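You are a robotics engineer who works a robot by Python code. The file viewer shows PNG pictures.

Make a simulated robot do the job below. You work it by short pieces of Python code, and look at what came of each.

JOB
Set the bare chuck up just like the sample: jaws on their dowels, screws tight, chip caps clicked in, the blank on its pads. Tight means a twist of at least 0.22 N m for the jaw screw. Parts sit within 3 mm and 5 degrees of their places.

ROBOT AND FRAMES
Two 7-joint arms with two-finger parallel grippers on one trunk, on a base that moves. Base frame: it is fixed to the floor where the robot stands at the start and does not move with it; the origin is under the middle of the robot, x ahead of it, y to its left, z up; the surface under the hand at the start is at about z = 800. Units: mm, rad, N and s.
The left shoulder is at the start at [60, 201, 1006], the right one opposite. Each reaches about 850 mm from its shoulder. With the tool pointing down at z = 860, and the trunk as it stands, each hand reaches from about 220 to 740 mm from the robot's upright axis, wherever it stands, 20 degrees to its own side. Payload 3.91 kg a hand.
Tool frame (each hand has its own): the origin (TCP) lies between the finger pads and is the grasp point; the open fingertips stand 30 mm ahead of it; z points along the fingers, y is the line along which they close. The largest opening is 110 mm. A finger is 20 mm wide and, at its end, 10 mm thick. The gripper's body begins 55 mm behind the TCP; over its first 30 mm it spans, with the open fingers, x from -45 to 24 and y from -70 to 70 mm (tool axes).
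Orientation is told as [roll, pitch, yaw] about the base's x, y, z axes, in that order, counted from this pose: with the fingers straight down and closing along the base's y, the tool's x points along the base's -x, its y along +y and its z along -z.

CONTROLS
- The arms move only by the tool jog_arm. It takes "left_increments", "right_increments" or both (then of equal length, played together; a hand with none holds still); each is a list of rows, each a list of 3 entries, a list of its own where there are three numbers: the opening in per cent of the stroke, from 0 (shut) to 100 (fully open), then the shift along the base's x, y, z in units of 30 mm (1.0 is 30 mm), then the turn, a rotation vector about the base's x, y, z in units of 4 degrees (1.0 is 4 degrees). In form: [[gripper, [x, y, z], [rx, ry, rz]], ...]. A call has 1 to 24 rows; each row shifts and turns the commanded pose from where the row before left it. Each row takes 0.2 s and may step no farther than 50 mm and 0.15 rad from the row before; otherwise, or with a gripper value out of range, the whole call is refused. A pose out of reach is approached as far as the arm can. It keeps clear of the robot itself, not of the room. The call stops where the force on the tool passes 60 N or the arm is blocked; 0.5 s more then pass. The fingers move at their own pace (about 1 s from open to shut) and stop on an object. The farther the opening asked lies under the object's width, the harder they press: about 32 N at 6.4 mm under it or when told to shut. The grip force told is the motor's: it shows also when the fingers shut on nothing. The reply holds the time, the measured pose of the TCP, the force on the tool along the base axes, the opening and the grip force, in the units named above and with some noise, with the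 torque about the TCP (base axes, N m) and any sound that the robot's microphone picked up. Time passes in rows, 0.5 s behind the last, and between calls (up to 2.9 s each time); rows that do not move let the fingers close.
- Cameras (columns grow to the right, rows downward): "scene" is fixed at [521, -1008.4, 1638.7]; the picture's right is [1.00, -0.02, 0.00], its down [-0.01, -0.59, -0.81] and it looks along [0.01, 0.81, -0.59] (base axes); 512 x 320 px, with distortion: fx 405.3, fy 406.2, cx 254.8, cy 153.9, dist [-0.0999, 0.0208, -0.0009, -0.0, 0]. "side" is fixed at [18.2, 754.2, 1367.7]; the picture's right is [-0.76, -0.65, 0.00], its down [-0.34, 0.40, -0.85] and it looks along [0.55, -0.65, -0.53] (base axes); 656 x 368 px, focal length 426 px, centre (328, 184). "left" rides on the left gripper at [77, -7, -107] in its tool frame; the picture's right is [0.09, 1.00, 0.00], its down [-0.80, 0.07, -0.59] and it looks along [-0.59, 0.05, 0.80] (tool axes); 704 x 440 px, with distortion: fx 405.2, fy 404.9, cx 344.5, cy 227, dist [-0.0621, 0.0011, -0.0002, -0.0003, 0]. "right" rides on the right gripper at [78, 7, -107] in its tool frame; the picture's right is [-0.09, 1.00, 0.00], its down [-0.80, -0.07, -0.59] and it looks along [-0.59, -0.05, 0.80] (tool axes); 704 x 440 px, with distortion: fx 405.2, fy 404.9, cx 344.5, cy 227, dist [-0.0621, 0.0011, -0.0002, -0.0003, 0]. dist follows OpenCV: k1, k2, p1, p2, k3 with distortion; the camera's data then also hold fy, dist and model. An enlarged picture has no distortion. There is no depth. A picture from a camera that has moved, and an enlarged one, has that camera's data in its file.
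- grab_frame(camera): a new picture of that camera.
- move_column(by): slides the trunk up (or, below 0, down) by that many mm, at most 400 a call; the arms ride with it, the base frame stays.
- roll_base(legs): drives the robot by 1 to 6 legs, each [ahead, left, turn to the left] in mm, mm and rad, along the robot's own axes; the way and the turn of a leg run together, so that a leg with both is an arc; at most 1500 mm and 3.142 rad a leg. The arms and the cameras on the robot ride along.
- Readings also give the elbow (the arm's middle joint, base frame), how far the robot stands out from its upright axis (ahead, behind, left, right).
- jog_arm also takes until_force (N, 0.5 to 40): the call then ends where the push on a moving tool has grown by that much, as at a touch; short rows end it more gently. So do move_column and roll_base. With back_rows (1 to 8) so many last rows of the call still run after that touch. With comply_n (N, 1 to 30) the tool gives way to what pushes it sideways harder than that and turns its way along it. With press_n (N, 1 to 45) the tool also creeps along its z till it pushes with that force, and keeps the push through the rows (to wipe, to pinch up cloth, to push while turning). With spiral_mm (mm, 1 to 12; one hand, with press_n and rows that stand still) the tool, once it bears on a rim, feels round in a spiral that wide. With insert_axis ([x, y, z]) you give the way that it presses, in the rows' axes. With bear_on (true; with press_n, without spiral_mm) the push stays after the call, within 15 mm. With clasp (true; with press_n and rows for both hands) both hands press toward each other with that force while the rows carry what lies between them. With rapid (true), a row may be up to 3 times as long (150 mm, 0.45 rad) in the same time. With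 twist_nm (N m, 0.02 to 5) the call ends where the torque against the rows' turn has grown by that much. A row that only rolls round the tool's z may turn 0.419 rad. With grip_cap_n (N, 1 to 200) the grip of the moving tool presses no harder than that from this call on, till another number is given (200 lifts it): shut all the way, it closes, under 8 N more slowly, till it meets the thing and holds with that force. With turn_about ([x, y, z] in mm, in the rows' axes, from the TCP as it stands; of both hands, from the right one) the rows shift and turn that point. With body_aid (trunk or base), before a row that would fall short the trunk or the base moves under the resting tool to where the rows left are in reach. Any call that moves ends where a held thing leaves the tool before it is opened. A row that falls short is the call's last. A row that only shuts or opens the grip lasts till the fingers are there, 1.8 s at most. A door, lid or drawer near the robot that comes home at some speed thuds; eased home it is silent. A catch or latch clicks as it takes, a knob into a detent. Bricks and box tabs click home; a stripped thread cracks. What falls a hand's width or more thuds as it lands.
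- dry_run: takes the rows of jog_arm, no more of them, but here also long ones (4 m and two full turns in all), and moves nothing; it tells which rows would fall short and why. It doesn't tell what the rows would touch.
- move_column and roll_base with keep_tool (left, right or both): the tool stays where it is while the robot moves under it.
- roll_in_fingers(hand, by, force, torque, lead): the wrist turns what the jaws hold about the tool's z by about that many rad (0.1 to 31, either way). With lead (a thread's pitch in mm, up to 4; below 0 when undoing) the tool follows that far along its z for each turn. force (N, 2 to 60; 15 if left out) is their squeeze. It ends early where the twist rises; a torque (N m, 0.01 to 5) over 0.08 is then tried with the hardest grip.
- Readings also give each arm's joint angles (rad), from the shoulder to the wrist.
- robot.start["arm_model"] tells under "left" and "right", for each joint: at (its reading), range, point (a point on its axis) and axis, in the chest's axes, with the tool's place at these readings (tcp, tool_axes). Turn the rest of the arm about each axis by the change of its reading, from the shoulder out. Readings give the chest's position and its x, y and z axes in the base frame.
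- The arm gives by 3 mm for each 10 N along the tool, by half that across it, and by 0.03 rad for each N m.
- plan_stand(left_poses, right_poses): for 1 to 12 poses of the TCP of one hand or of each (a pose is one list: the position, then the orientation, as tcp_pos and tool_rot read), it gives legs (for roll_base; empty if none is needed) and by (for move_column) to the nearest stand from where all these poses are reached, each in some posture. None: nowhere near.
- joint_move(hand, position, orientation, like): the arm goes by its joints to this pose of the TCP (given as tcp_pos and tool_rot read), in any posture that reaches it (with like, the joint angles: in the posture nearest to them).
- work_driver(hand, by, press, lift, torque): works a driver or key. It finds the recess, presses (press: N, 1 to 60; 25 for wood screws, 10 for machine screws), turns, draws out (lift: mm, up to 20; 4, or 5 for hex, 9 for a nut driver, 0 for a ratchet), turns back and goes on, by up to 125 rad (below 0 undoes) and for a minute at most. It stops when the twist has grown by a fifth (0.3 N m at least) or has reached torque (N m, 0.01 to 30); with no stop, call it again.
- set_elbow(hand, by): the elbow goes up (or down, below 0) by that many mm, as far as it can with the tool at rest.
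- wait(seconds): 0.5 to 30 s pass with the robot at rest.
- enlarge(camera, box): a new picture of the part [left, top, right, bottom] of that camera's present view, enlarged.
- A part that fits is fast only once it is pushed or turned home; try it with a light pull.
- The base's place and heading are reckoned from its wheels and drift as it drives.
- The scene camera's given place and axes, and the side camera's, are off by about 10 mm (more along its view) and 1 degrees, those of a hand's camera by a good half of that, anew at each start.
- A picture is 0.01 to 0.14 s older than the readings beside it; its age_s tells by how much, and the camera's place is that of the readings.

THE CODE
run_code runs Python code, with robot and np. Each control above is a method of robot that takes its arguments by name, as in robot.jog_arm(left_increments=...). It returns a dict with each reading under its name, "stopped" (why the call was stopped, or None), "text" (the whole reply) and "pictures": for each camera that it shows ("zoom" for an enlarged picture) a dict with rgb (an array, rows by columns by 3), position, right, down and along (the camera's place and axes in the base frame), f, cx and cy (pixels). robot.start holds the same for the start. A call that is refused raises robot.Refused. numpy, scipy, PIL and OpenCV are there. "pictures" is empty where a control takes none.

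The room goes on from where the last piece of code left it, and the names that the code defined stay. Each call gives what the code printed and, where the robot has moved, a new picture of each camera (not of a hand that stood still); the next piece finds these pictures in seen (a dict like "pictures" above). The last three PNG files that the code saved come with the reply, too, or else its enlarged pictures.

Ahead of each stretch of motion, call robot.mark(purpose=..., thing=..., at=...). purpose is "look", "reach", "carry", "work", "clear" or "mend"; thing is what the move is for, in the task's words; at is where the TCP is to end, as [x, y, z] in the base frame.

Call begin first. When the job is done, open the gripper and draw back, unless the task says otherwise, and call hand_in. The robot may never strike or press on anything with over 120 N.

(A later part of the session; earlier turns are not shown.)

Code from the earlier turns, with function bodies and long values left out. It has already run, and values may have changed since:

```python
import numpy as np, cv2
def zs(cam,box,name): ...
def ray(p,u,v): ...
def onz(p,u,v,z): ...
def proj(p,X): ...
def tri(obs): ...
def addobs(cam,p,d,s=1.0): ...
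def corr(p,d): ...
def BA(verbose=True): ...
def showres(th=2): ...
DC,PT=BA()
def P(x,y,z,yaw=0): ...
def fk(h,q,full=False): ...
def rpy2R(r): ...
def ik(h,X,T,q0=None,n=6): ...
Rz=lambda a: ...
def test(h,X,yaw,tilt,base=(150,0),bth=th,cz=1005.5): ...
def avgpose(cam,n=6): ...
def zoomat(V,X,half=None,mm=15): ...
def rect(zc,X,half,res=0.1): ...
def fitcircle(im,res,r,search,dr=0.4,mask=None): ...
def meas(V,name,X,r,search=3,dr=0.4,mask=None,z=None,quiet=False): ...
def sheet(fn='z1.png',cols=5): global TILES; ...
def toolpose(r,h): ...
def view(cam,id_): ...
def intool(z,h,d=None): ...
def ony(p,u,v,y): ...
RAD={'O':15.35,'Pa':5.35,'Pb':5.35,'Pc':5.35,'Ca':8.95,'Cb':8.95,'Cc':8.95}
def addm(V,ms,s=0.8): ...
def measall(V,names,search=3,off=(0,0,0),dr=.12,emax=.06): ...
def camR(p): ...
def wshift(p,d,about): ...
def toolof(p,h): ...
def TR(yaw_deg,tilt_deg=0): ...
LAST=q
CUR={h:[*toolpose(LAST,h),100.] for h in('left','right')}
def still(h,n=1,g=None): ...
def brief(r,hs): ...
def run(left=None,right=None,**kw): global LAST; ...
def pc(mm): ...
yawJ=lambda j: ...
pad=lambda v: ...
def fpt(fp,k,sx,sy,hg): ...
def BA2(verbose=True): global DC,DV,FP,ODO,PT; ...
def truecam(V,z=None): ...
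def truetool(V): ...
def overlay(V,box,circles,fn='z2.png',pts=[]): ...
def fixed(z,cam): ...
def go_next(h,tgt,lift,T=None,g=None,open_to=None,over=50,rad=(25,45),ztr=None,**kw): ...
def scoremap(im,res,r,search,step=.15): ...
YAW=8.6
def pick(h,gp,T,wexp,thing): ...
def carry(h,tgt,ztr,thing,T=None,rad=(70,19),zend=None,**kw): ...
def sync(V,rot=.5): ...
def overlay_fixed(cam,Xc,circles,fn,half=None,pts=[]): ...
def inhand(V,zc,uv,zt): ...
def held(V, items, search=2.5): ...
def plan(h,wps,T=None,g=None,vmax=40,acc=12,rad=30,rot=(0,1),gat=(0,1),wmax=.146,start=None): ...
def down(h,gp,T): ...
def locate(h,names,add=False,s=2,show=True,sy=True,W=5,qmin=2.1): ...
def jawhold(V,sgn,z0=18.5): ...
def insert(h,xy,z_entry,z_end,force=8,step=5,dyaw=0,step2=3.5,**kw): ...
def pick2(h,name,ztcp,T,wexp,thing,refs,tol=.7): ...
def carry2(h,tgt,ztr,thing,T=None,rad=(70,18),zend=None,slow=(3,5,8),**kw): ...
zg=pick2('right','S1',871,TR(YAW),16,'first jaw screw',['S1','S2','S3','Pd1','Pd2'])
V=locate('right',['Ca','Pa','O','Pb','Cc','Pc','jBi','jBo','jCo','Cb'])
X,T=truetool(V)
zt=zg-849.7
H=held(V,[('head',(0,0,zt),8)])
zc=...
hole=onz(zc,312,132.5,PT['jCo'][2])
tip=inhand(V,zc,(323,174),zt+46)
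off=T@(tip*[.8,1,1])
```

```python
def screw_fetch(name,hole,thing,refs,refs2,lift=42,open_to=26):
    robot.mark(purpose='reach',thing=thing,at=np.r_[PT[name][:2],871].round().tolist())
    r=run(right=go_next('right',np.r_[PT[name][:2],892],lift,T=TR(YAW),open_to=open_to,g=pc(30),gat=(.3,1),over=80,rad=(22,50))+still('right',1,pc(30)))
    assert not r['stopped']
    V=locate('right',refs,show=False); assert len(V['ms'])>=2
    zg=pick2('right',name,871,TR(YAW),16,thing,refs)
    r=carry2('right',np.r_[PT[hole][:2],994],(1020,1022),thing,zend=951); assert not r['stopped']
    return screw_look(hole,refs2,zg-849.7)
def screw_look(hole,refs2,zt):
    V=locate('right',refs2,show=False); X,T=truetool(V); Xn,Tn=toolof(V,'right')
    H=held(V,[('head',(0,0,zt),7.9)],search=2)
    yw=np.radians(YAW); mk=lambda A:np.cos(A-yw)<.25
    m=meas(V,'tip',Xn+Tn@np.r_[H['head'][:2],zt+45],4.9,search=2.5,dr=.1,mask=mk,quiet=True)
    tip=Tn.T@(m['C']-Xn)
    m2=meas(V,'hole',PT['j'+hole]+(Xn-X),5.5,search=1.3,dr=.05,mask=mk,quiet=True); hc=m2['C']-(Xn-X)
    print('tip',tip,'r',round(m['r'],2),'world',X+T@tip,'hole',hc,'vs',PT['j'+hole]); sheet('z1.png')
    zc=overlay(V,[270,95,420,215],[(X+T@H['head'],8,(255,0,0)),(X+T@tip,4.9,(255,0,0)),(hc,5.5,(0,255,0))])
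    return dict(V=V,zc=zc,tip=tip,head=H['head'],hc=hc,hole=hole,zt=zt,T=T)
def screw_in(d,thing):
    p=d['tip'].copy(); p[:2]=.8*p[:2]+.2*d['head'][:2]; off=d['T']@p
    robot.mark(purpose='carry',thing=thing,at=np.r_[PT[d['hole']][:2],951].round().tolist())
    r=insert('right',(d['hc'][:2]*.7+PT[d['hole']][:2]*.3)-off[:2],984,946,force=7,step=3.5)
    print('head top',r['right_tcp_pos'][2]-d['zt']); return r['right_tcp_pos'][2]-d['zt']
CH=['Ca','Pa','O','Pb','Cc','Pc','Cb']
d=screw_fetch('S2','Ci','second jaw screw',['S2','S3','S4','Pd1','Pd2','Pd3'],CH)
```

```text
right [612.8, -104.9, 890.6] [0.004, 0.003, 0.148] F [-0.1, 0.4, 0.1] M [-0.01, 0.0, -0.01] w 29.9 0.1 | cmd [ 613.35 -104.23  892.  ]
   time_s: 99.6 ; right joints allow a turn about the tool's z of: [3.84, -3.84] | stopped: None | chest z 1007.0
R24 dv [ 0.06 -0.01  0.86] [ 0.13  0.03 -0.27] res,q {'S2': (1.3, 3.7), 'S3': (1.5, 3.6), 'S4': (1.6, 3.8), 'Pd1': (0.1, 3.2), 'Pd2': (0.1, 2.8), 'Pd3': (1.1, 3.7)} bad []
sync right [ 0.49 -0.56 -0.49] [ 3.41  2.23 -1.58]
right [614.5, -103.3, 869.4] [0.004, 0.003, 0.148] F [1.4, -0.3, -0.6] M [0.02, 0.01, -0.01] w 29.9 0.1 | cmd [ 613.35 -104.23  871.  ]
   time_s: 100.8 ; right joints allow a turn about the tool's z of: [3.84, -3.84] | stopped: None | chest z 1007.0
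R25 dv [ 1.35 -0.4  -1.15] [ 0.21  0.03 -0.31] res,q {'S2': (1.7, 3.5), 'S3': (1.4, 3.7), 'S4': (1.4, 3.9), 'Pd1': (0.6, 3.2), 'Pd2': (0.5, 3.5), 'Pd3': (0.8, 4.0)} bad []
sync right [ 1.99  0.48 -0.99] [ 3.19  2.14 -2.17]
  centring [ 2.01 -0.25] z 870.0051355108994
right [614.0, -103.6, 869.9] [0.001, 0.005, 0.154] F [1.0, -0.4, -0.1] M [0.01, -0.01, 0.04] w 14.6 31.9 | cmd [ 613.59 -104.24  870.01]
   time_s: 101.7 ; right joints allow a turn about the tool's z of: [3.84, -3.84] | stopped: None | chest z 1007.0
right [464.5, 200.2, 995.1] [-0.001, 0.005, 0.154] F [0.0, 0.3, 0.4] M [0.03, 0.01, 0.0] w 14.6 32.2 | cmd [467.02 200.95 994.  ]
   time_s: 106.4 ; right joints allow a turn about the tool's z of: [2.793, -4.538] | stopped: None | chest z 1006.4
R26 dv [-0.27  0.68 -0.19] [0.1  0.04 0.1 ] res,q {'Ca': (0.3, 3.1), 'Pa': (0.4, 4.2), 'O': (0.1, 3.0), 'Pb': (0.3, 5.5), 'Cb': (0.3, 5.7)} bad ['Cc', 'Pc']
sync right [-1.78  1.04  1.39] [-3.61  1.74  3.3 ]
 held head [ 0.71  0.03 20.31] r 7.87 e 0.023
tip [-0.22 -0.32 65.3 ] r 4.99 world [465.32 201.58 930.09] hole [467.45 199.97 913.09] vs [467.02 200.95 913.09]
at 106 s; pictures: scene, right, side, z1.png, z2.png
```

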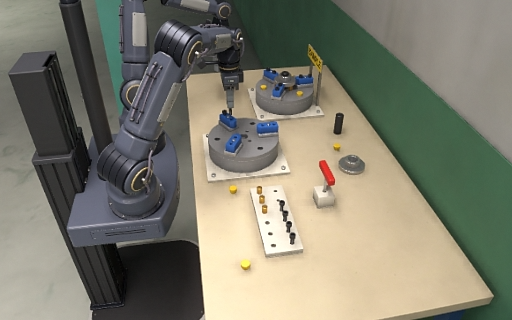

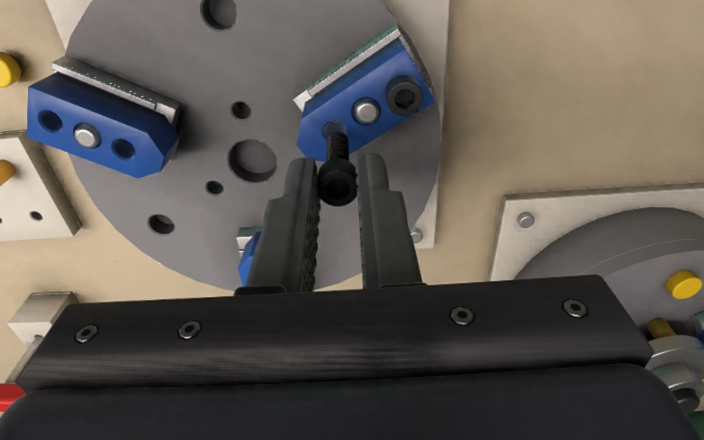

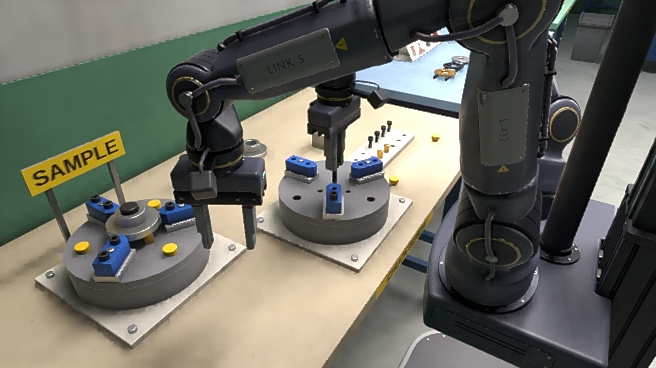

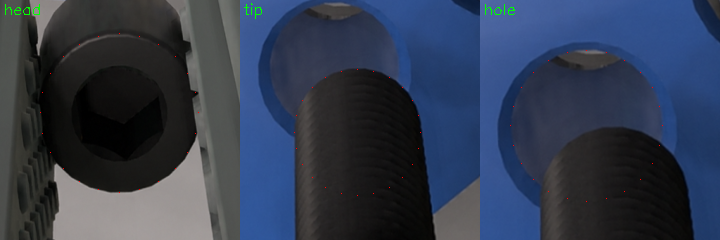

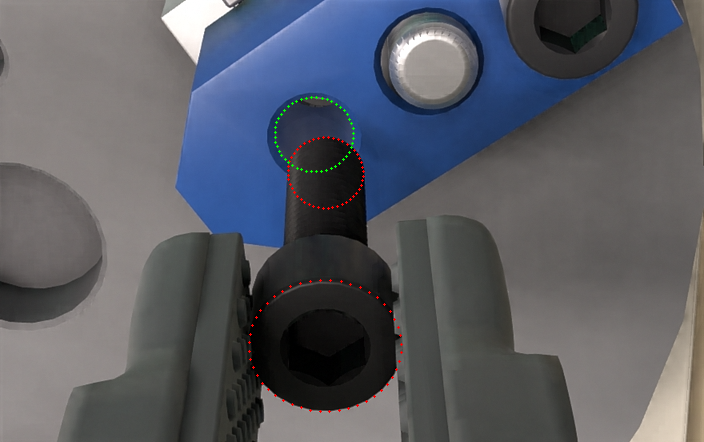

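```python
d['tip'][0]+=.3
ht=screw_in(d,'second jaw screw')
assert 928.5<ht<933.5
d=screw_fetch('S3','Ao','third jaw screw',['S3','S4','S5','Pd1','Pd2','Pd3'],CH+['jAi'])
```

```text
right [469.3, 201.3, 948.3] [0.001, 0.002, 0.154] F [-2.9, 2.0, 0.6] M [0.13, 0.09, 0.01] w 14.8 31.8 | cmd [469.3 201.3 948.3]
   time_s: 110.2 ; right joints allow a turn about the tool's z of: [2.793, -4.538] ; stopped in row 15 (right hand): the force on the tool changed by as much as was asked; the commanded pose now lies on the row's line, as far along as the tool got | stopped: stopped in row 15 (right hand): the force on the tool changed by as much as was asked; the commanded pose now lies on the row's line, as far along as the tool got | chest z 1006.3
head top 927.9948644891006
Traceback (most recent call last):
  File "code62", line 4, in <module>
    assert 928.5<ht<933.5
           ^^^^^^^^^^^^^^
AssertionError
at 110 s; pictures: scene, right, side
```

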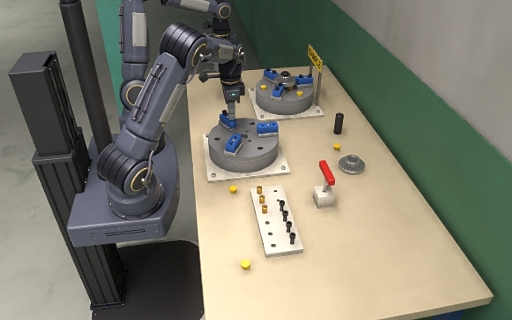

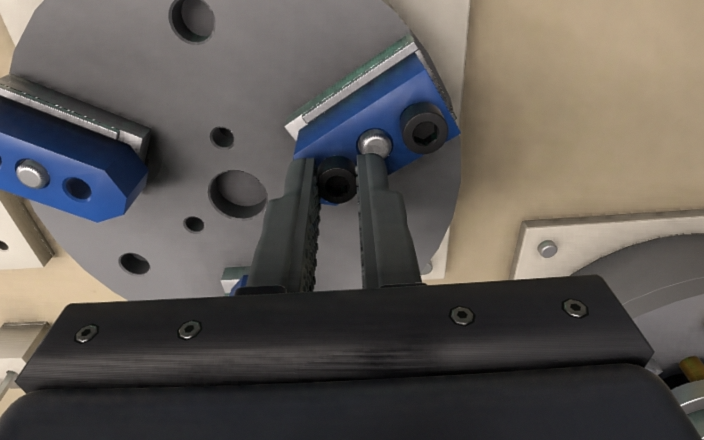

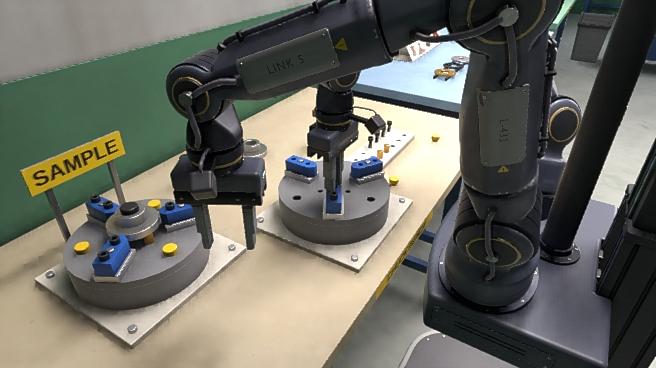

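```python
V=locate('right',CH,show=False); X,T=truetool(V); print(X)
Xn,Tn=toolof(V,'right')
for z in(926,928,930,932):
    m=meas(V,'hCo%d'%z,np.r_[PT['Co'][:2],z]+Xn-X,7.9,search=3,dr=.15,quiet=True); print(z,m['C']-(Xn-X),m['r'],PT['Co'])
H=held(V,[('head',(0,0,d['zt']),7.9)],search=2); sheet('z1.png')
overlay_fixed('side',PT['jCi']+[0,0,5],[(np.r_[PT['Co'][:2],924],8,(255,0,0)),(np.r_[PT['Co'][:2],931],8,(0,255,0))],'z2.png');
overlay_fixed('scene',PT['jCi']+[0,0,5],[(np.r_[PT['Co'][:2],924],8,(255,0,0)),(np.r_[PT['Co'][:2],931],8,(0,255,0))],'z3.png');
```

```text
R27 dv [-0.52 -0.73  1.17] [-0.15 -0.1  -0.08] res,q {'Ca': (0.8, 3.6), 'Pa': (0.3, 4.6), 'Pb': (0.6, 5.8), 'Cb': (0.4, 5.2)} bad ['O', 'Cc', 'Pc']
sync right [-0.69 -0.23  0.99] [2.64 0.4  2.59]
[468.61 201.07 949.29]
926 [444.16 231.02 926.  ] 8.108673031661915 [443.2  230.61 887.89]
928 [443.31 230.49 928.  ] 8.000114520861555 [443.2  230.61 887.89]
930 [442.51 229.98 930.  ] 7.872239747815591 [443.2  230.61 887.89]
932 [441.65 229.45 932.  ] 7.7689983296872285 [443.2  230.61 887.89]
 held head [ 1.99 -0.   20.31] r 7.86 e 0.023
at 110 s; pictures: z1.png, z2.png, z3.png
```

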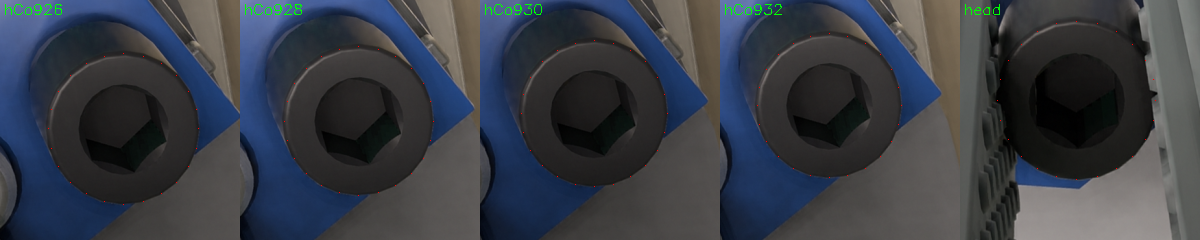

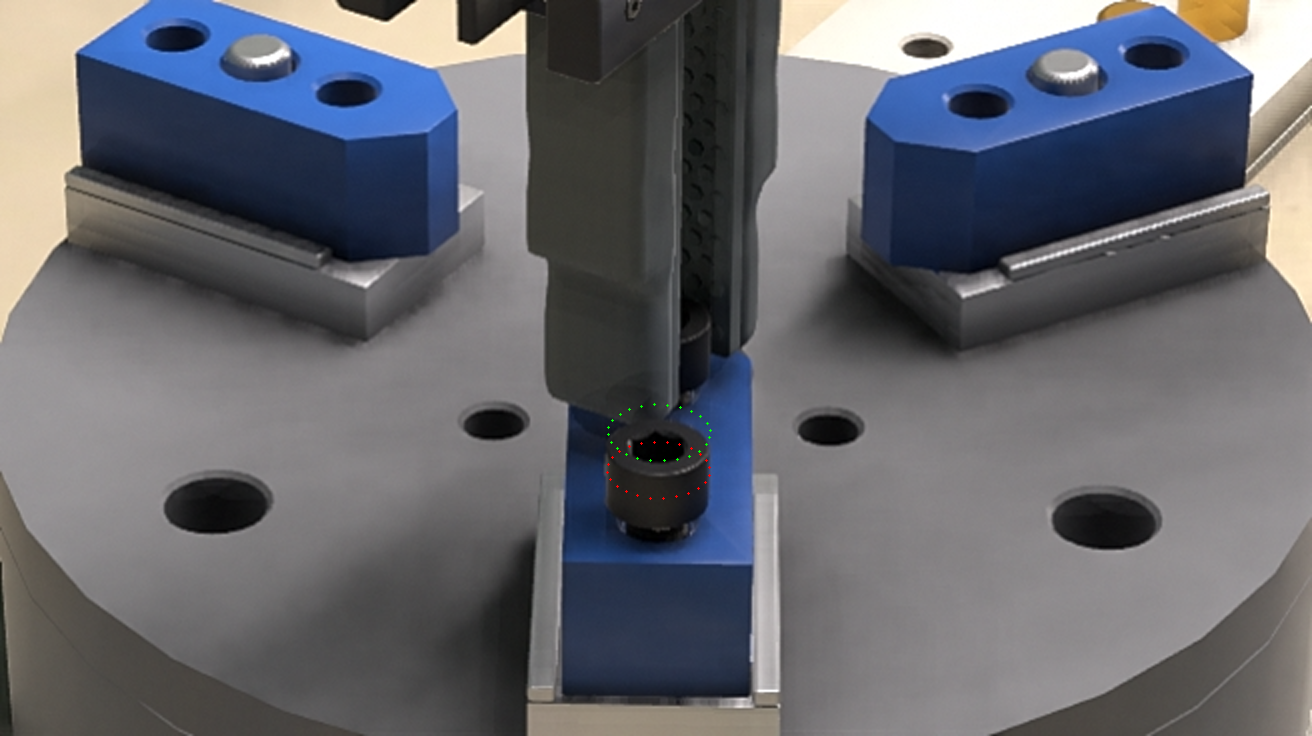

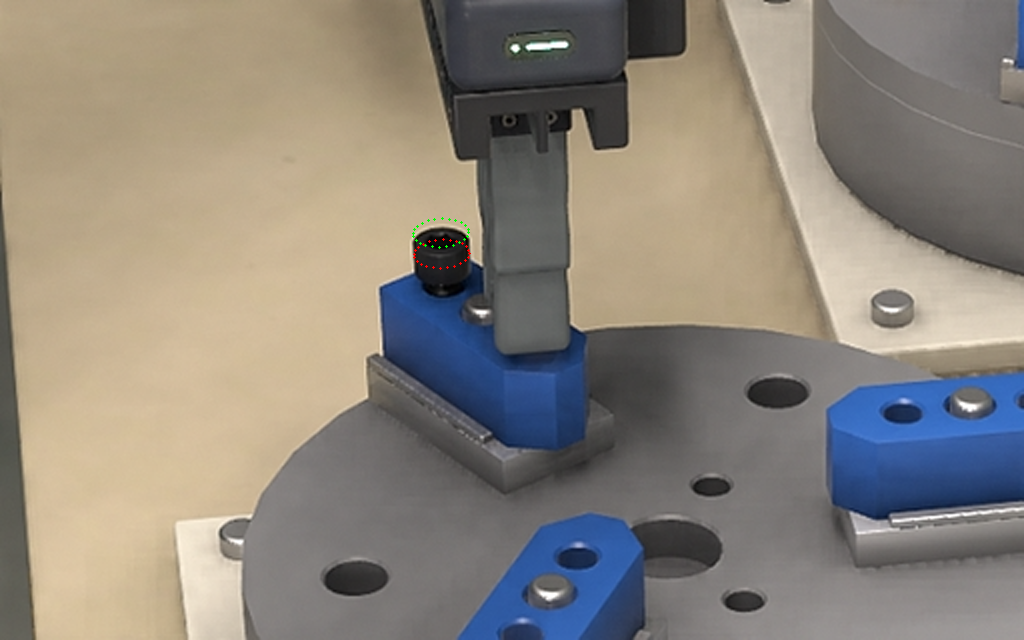

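```python
def screw_in(d,thing):
    p=d['tip'].copy(); p[0]+=.4; p[:2]=.8*p[:2]+.2*d['head'][:2]; off=d['T']@p
    robot.mark(purpose='carry',thing=thing,at=np.r_[PT[d['hole']][:2],950].round().tolist())
    X=CUR['right'][0]; tg=(d['hc'][:2]*.5+PT[d['hole']][:2]*.5)-off[:2]; tg=X[:2]+.8*(tg-X[:2])
    r=insert('right',tg,984,929+d['zt'],force=7,step=3.5)
    print('head top',r['right_tcp_pos'][2]-d['zt']); return r['right_tcp_pos'][2]-d['zt']
d=screw_fetch('S3','Ao','third jaw screw',['S3','S4','S5','Pd1','Pd2','Pd3'],CH+['jAi'])
```

```text
right [620.4, -148.4, 887.8] [-0.004, -0.001, 0.153] F [0.5, -0.7, -0.8] M [0.02, 0.07, 0.01] w 29.8 0.0 | cmd [ 619.77 -145.57  892.  ]
   time_s: 114.6 ; right joints allow a turn about the tool's z of: [3.84, -3.665] | stopped: None | chest z 1006.2
R28 dv [ 0.08 -0.4  -0.62] [ 0.41  0.1  -0.51] res,q {'S3': (2.5, 3.6), 'S4': (1.6, 3.8), 'S5': (2.6, 3.9), 'Pd1': (0.7, 3.7), 'Pd2': (0.5, 3.1), 'Pd3': (1.1, 2.9)} bad []
sync right [ 0.58 -2.86 -3.39] [-3.77 -4.43  3.89]
right [618.8, -145.6, 871.7] [-0.004, -0.001, 0.153] F [-0.4, 0.2, 0.2] M [-0.02, -0.02, 0.0] w 29.8 0.0 | cmd [ 619.77 -145.57  871.  ]
   time_s: 115.7 ; right joints allow a turn about the tool's z of: [3.84, -3.665] | stopped: None | chest z 1006.2
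R29 dv [0.24 1.37 0.4 ] [0.22 0.04 0.17] res,q {'S3': (2.0, 4.0), 'S4': (2.0, 3.5), 'S5': (2.6, 3.9), 'Pd1': (0.4, 3.3), 'Pd2': (0.3, 3.0), 'Pd3': (1.2, 3.1)} bad []
sync right [0.37 1.14 0.83] [-3.84 -1.87  3.49]
  centring [ 0.57 -0.98] z 871.8295537582
right [619.6, -146.6, 872.7] [-0.006, 0.0, 0.148] F [0.0, -2.4, 3.9] M [-0.09, -0.01, -0.04] w 14.7 31.8 | cmd [ 619.77 -145.38  871.83]
   time_s: 117.2 ; right joints allow a turn about the tool's z of: [3.84, -3.665] | stopped: None | chest z 1006.4
right [607.9, 166.8, 992.6] [0.0, -0.001, 0.149] F [-0.6, 0.2, -0.1] M [0.03, 0.0, 0.03] w 14.7 32.0 | cmd [611.22 165.42 994.  ]
   time_s: 121.8 ; right joints allow a turn about the tool's z of: [2.793, -4.014] | stopped: None | chest z 1006.0
R30 dv [ 0.25 -0.64  0.29] [-0.29 -0.24  0.6 ] res,q {'Cb': (4.2, 3.1), 'jAi': (2.4, 3.4)} bad []
sync right [-2.91  1.64 -1.9 ] [-0.05 -0.77 -1.04]
 held head [ 0.64  0.15 22.13] r 7.68 e 0.031
tip [-0.09  0.83 67.13] r 4.99 world [608.39 167.76 924.96] hole [611.19 165.2  913.09] vs [611.22 165.42 913.09]
at 122 s; pictures: scene, right, side, z1.png, z2.png
```

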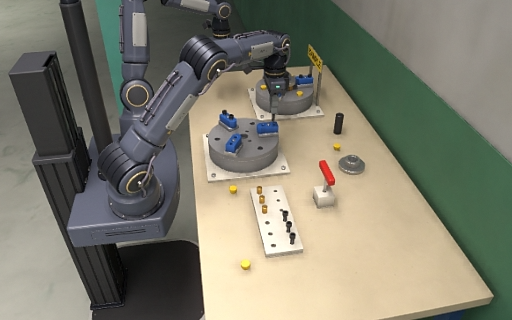

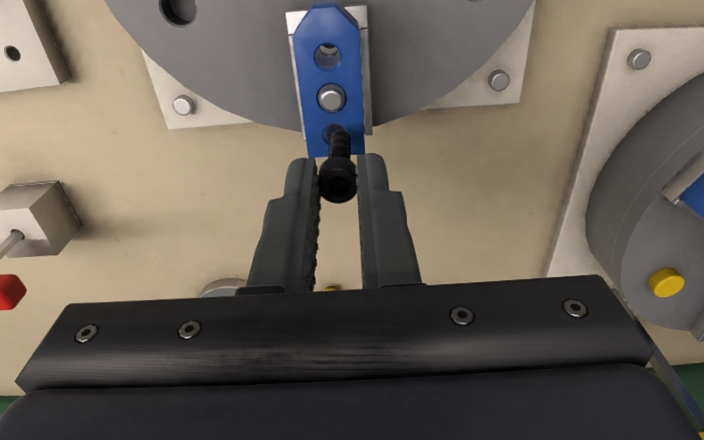

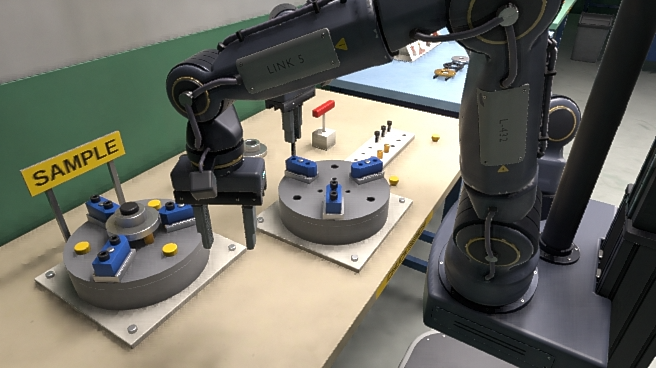

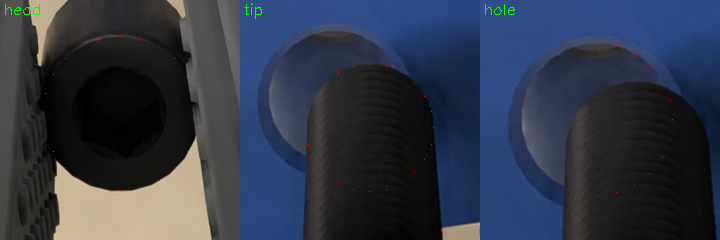

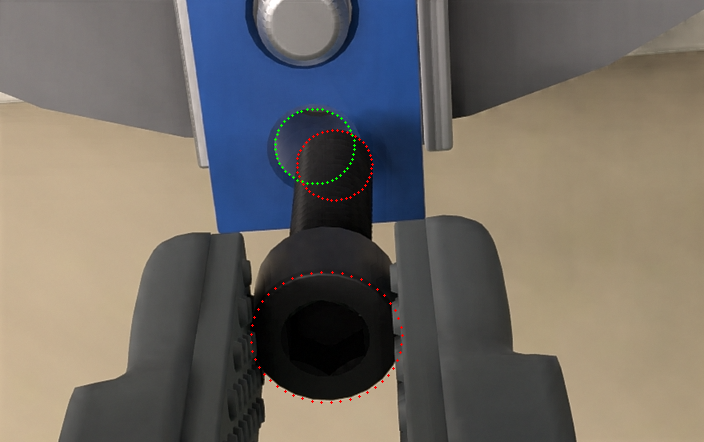

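```python
def screw_in(d,thing,gain=.9):
    p=d['tip'].copy(); p[0]+=.3; p[:2]=.8*p[:2]+.2*d['head'][:2]; off=d['T']@p
    robot.mark(purpose='carry',thing=thing,at=np.r_[PT[d['hole']][:2],950].round().tolist())
    X=CUR['right'][0]; tg=(d['hc'][:2]*.7+PT[d['hole']][:2]*.3)-off[:2]; tg=X[:2]+gain*(tg-X[:2])
    r=insert('right',tg,963+d['zt'],929+d['zt'],force=7,step=2.6)
    print('head top',r['right_tcp_pos'][2]-d['zt']); return r['right_tcp_pos'][2]-d['zt']
ht=screw_in(d,'third jaw screw')
```

```text
right [612.4, 162.6, 954.6] [0.002, 0.001, 0.149] F [-0.9, 1.2, -0.2] M [0.04, 0.05, 0.03] w 14.7 32.3 | cmd [611.16 164.99 951.13]
   time_s: 125.0 ; right joints allow a turn about the tool's z of: [2.793, -4.014] | stopped: None | chest z 1006.0
head top 932.4704462418001
at 125 s; pictures: scene, right, side
```

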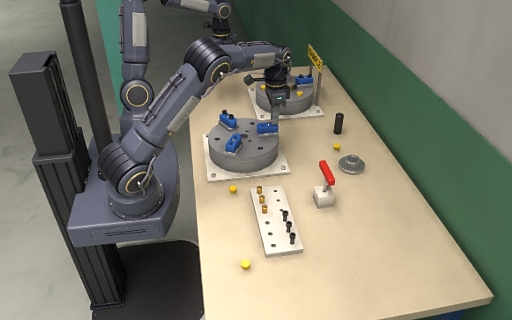

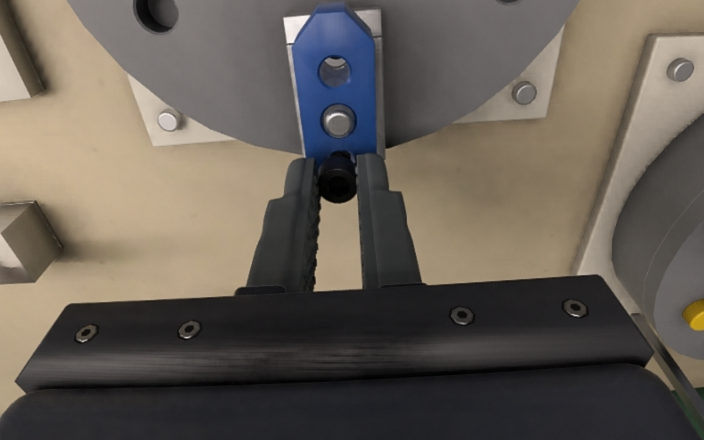

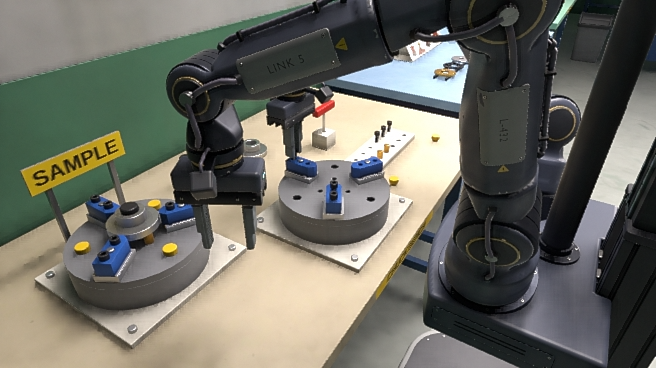

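```python
def screw_fetch(name,hole,thing,refs,refs2,lift=44,open_to=26,dn=0):
    robot.mark(purpose='reach',thing=thing,at=np.r_[PT[name][:2],871].round().tolist())
    keep=list(CUR['right']); rows=[]
    if dn: rows=[[0,[0,0,-dn/30],[0,0,0]]]; CUR['right']=[keep[0]-[0,0,dn],keep[1],keep[2]]
    rows+=go_next('right',np.r_[PT[name][:2],893],lift,T=TR(YAW),open_to=open_to,g=pc(30),gat=(.3,1),over=80,rad=(22,50))+still('right',1,pc(30))
    CUR['right']=keep
    r=run(right=rows); assert not r['stopped']
    V=locate('right',refs,show=False); assert len(V['ms'])>=2
    zg=pick2('right',name,871,TR(YAW),16,thing,refs,tol=.9)
    r=carry2('right',np.r_[PT[hole][:2],994],(1020,1022),thing,zend=951); assert not r['stopped']
    return screw_look(hole,refs2,zg-849.7)
CUR['right'][0]=(CUR['right'][0]+toolpose(LAST,'right')[0])/2
d=screw_fetch('S4','Ai','fourth jaw screw',['S4','S5','S6','Pd2','Pd3'],CH,dn=2.5)
```

```text
right [625.7, -187.3, 896.6] [0.002, 0.001, 0.149] F [0.4, 0.2, -0.1] M [0.01, 0.0, -0.02] w 30.0 0.0 | cmd [ 626.08 -187.05  893.  ]
   time_s: 129.8 ; right joints allow a turn about the tool's z of: [4.014, -3.491] | stopped: None | chest z 1005.8
R31 dv [ 0.47 -0.8  -0.3 ] [-0.15 -0.08  0.04] res,q {'S4': (1.1, 3.6), 'S5': (2.7, 3.6), 'S6': (1.3, 4.3), 'Pd2': (0.7, 3.2), 'Pd3': (0.7, 3.3)} bad []
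sync right [0.76 0.79 3.34] [ 0.65 -0.59 -1.38]
right [628.8, -188.0, 867.4] [0.002, 0.001, 0.149] F [-0.7, -0.1, 0.2] M [0.0, 0.02, 0.01] w 30.0 0.0 | cmd [ 626.08 -187.05  871.  ]
   time_s: 131.3 ; right joints allow a turn about the tool's z of: [4.014, -3.491] | stopped: None | chest z 1005.8
R32 dv [ 0.45 -0.45  0.79] [-0.04 -0.02 -0.23] res,q {'S4': (1.8, 3.7), 'S5': (3.9, 3.4), 'S6': (1.9, 4.5), 'Pd2': (0.3, 3.5), 'Pd3': (0.3, 3.0)} bad []
sync right [ 2.7  -0.56 -1.72] [-0.38 -1.13 -1.51]
  centring [2.61 0.96] z 869.2756234651589
right [625.1, -187.2, 869.5] [0.002, 0.001, 0.149] F [-0.7, 0.4, -0.3] M [0.0, 0.0, 0.02] w 14.9 32.6 | cmd [ 626.34 -187.1   869.28]
   time_s: 132.1 ; right joints allow a turn about the tool's z of: [4.014, -3.491] | stopped: None | chest z 1005.8
right [572.4, 158.4, 992.7] [0.0, 0.001, 0.149] F [-1.1, 0.2, 0.2] M [-0.01, -0.02, -0.01] w 14.9 31.7 | cmd [573.64 159.66 994.  ]
   time_s: 137.0 ; right joints allow a turn about the tool's z of: [2.967, -4.189] | stopped: None | chest z 1006.9
R33 dv [-0.62  1.12 -1.03] [ 0.16  0.06 -0.05] res,q {'Pb': (0.1, 3.5), 'Cc': (0.2, 4.0), 'Cb': (0.8, 4.1)} bad []
sync right [-1.75  0.32 -0.23] [-0.63  0.61 -0.68]
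 held head [-0.48 -0.06 19.58] r 7.87 e 0.045
tip [-1.14  0.11 64.58] r 5.01 world [573.01 160.21 929.2 ] hole [574.49 159.77 913.09] vs [573.64 159.66 913.09]
at 137 s; pictures: scene, right, side, z1.png, z2.png
```

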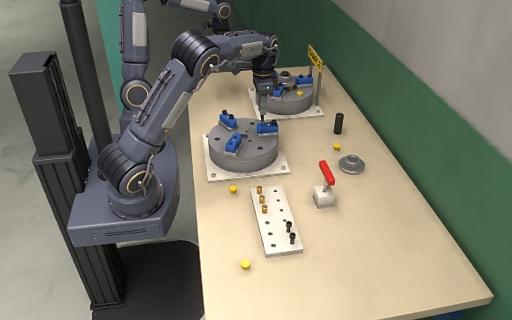

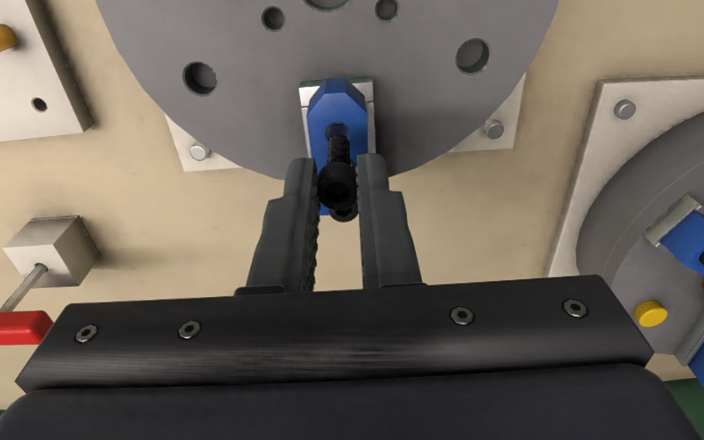

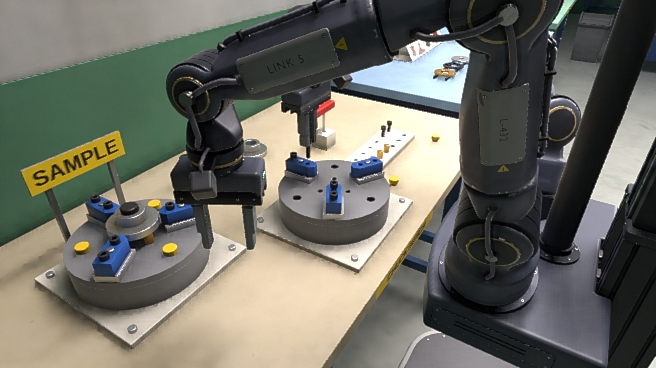

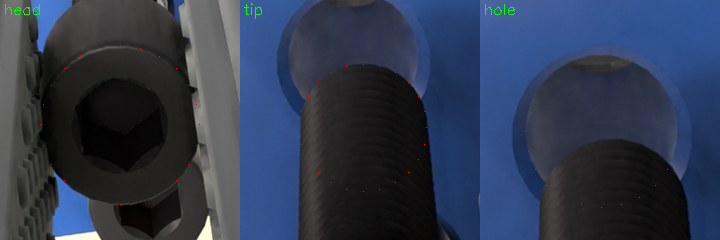

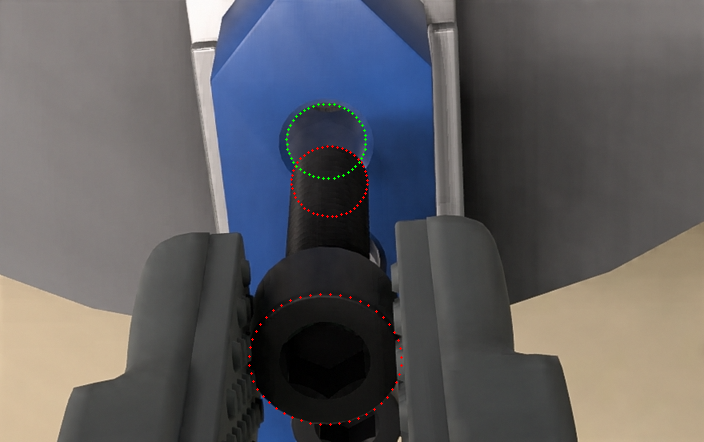

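```python
ht=screw_in(d,'fourth jaw screw',gain=.8)
assert 926.5<ht<933.5
CUR['right'][0]=(CUR['right'][0]+toolpose(LAST,'right')[0])/2
d=screw_fetch('S5','Bi','fifth jaw screw',['S5','S6','Pd2','Pd3'],CH+['jBo','K1'],dn=(ht-929.5 if ht>931 else 0))
```

```text
right [572.6, 159.6, 947.2] [-0.001, 0.003, 0.147] F [-0.5, 0.8, -0.8] M [0.03, 0.05, 0.02] w 14.9 32.1 | cmd [573.17 159.68 948.58]
   time_s: 140.5 ; right joints allow a turn about the tool's z of: [2.967, -4.189] | stopped: None | chest z 1006.9
head top 927.6243765348412
right [632.2, -228.1, 893.7] [0.0, 0.003, 0.147] F [0.4, 0.3, 0.1] M [0.04, 0.01, 0.02] w 29.7 0.1 | cmd [ 632.35 -228.13  893.  ]
   time_s: 144.9 ; right joints allow a turn about the tool's z of: [4.014, -3.316] | stopped: None | chest z 1005.8
R34 dv [ 0.11  0.   -0.6 ] [ 0.06 -0.03 -0.76] res,q {'S5': (2.8, 3.5), 'S6': (2.7, 3.8), 'Pd2': (1.4, 3.5), 'Pd3': (0.2, 3.5)} bad []
sync right [ 0.8  -0.07 -0.  ] [-1.97  2.44 -0.29]
right [630.1, -228.6, 871.6] [0.0, 0.003, 0.147] F [-0.2, -0.5, -0.2] M [0.01, -0.02, -0.02] w 29.7 0.1 | cmd [ 632.35 -228.13  871.  ]
   time_s: 146.9 ; right joints allow a turn about the tool's z of: [4.014, -3.491] | stopped: None | chest z 1005.8
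R35 dv [-0.57  0.11  0.94] [-0.01 -0.   -0.13] res,q {'S5': (2.3, 4.2), 'S6': (1.9, 3.1), 'Pd2': (0.5, 3.4), 'Pd3': (0.6, 3.2)} bad []
sync right [-0.77  0.34  0.34] [-2.15  2.49 -0.83]
  centring [-0.78 -0.41] z 871.3355024636369
right [629.9, -228.1, 872.1] [0.0, 0.005, 0.147] F [-0.3, -0.07, 0.19] M [0.0, 0.01, -0.01] w 14.9 32.2 | cmd [ 631.58 -227.8   871.34]
   time_s: 147.6 ; right joints allow a turn about the tool's z of: [4.014, -3.491] | stopped: None | chest z 1005.8
right [483.4, 87.1, 994.9] [0.003, 0.003, 0.148] F [-0.8, -0.3, -0.4] M [-0.03, 0.0, 0.0] w 14.9 32.1 | cmd [484.47  87.94 994.  ]
   time_s: 151.8 ; right joints allow a turn about the tool's z of: [3.316, -4.538] | stopped: None | chest z 1007.7
R36 dv [-0.42  0.76 -0.27] [ 0.03 -0.05  0.64] res,q {'Pa': (0.4, 4.3), 'O': (0.3, 3.2), 'Pb': (0.2, 3.0), 'Cc': (0.9, 5.1), 'Pc': (0.5, 5.0), 'K1': (0.9, 3.0)} bad ['Cb', 'jBo']
sync right [-0.34 -1.48  1.14] [ 3.51  1.26 -2.  ]
 held head [-0.87  0.02 21.64] r 7.85 e 0.022
tip [-1.7  -1.02 66.63] r 4.96 world [485.79  85.86 928.51] hole [485.2   88.83 913.09] vs [484.47  87.94 913.09]
at 152 s; pictures: scene, right, side, z1.png, z2.png
```

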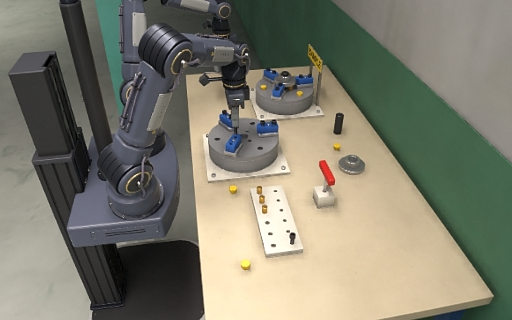

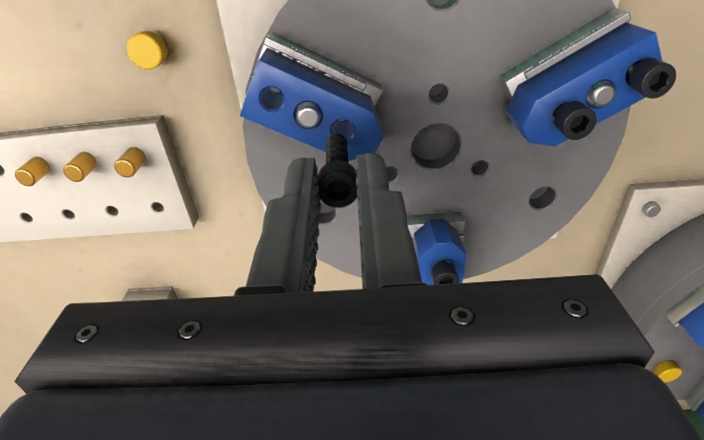

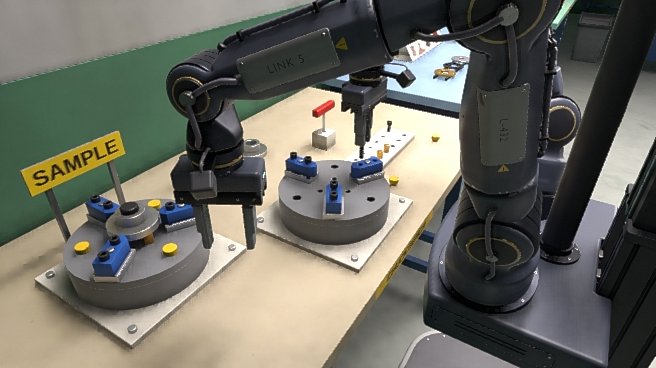

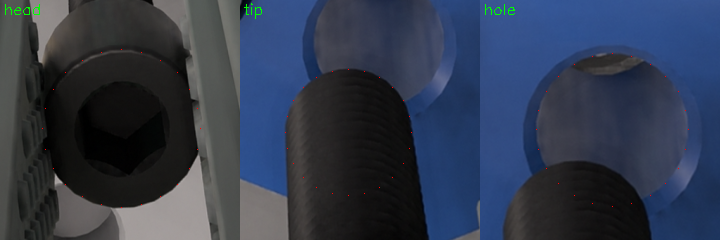

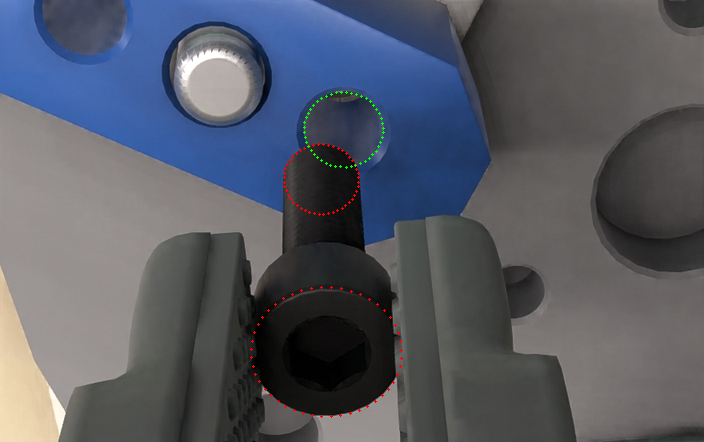

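```python
ht=screw_in(d,'fifth jaw screw',gain=.9)
assert 926.5<ht<932.5
CUR['right'][0]=(CUR['right'][0]+toolpose(LAST,'right')[0])/2
d=screw_fetch('S6','Bo','sixth jaw screw',['S6','Pd3','K2'],CH+['K1','Pd1','Pd2'],dn=(ht-929.5 if ht>931 else 0))
```

```text
right [483.9, 87.3, 949.4] [-0.001, 0.003, 0.148] F [2.1, -2.8, -0.7] M [-0.07, -0.01, -0.02] w 14.6 31.9 | cmd [483.79  88.76 950.64]
   time_s: 155.2 ; right joints allow a turn about the tool's z of: [3.142, -4.538] | stopped: None | chest z 1007.6
head top 927.7644975363631
right [638.7, -269.7, 891.4] [0.003, -0.001, 0.145] F [0.2, -0.8, 0.1] M [-0.01, 0.0, -0.07] w 29.9 0.0 | cmd [ 638.94 -269.93  893.  ]
   time_s: 159.4 ; right joints allow a turn about the tool's z of: [4.189, -3.316] | stopped: None | chest z 1006.7
R37 dv [-0.52 -0.14  0.19] [-0.1  -0.01  0.33] res,q {'S6': (0.7, 3.8), 'Pd3': (1.0, 3.5)} bad []
sync right [ 0.28  1.3  -0.78] [ 2.81 -0.19 -1.94]
right [638.4, -271.8, 870.1] [0.003, -0.001, 0.147] F [-0.3, 0.3, 0.3] M [-0.04, 0.01, -0.01] w 29.9 0.1 | cmd [ 638.94 -269.93  871.  ]
   time_s: 160.5 ; right joints allow a turn about the tool's z of: [4.189, -3.316] | stopped: None | chest z 1006.7
R38 dv [ 0.84 -0.5   0.47] [-0.07 -0.04  0.13] res,q {'S6': (0.6, 4.2), 'Pd3': (0.4, 3.2)} bad []
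sync right [-0.24 -0.99  0.74] [ 3.42 -3.32 -0.85]
  centring [-0.3   0.88] z 871.7391703597564
right [636.6, -272.2, 869.4] [0.003, -0.001, 0.147] F [-0.1, -0.17, 0.1] M [0.01, -0.03, -0.02] w 14.9 31.9 | cmd [ 638.7  -270.92  871.74]
   time_s: 161.5 ; right joints allow a turn about the tool's z of: [4.189, -3.316] | stopped: None | chest z 1006.7
right [469.4, 52.8, 992.9] [0.003, -0.001, 0.147] F [0.2, -0.5, 0.0] M [0.01, -0.03, 0.02] w 14.9 32.3 | cmd [470.73  52.53 994.  ]
   time_s: 165.7 ; right joints allow a turn about the tool's z of: [2.269, -4.538] | stopped: None | chest z 1006.4
R39 dv [ 0.06 -1.5  -0.03] [-0.48  0.11 -0.39] res,q {'Ca': (1.4, 3.3), 'Pa': (0.2, 4.5), 'Pb': (0.2, 4.9), 'Cc': (0.8, 5.9), 'Pc': (0.9, 5.9), 'K1': (0.2, 3.4), 'Pd1': (0.2, 4.4), 'Pd2': (0.2, 4.5)} bad ['O', 'Cb']
sync right [-0.83 -0.55  1.28] [ 0.71  0.59 -1.35]
 held head [-1.73 -0.17 22.04] r 7.91 e 0.031
tip [-2.12  0.59 67.04] r 5.03 world [471.99  53.04 928.24] hole [471.46  53.28 913.09] vs [470.73  52.53 913.09]
at 166 s; pictures: scene, right, side, z1.png, z2.png
```

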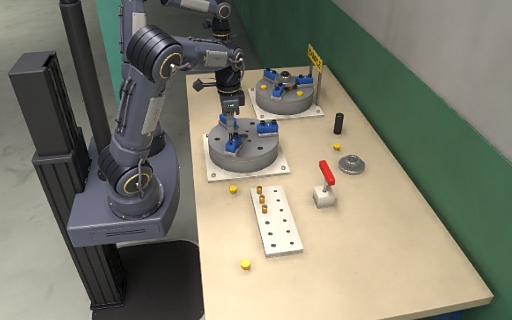

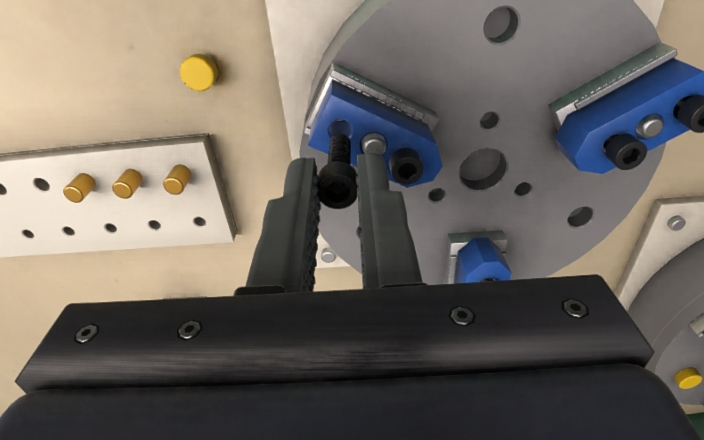

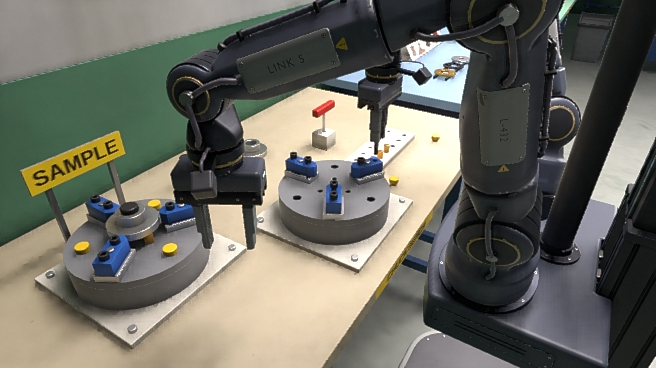

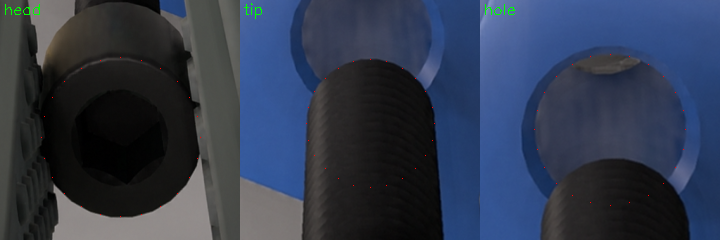

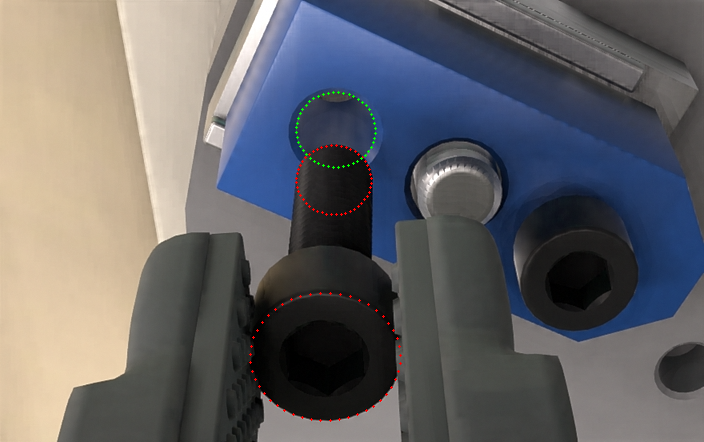

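```python
ht=screw_in(d,'sixth jaw screw',gain=.9)
assert 926.5<ht<932.5
CUR['right'][0]=(CUR['right'][0]+toolpose(LAST,'right')[0])/2
robot.mark(purpose='reach',thing='hex key',at=[748,-97,915])
keep=list(CUR['right'])
rows=go_next('right',np.array([748.5,-96.5,985]),50,T=TR(98.3),open_to=26,g=pc(44),gat=(.2,1),over=35,rad=(24,22),rot=(.06,.97))+still('right',1,pc(44))
CUR['right']=keep
print(len(rows),robot.dry_run(right_increments=rows)['text'])
r=run(right=rows)
```

```text
right [469.4, 52.6, 950.3] [0.003, -0.001, 0.147] F [-1.4, -0.2, 0.5] M [-0.04, 0.0, 0.01] w 14.9 32.0 | cmd [469.49  52.17 951.04]
   time_s: 168.9 ; right joints allow a turn about the tool's z of: [3.316, -4.538] | stopped: None | chest z 1006.4
head top 928.2608296402436
19 every row is in reach
right [749.9, -95.5, 984.6] [0.003, 0.0, 1.719] F [0.3, 0.1, 1.0] M [0.0, 0.0, 0.0] w 44.0 0.1 | cmd [748.5 -96.5 985. ]
   time_s: 173.2 ; right joints allow a turn about the tool's z of: [4.712, -1.92] | stopped: None | chest z 1007.5
at 173 s; pictures: scene, right, side
```

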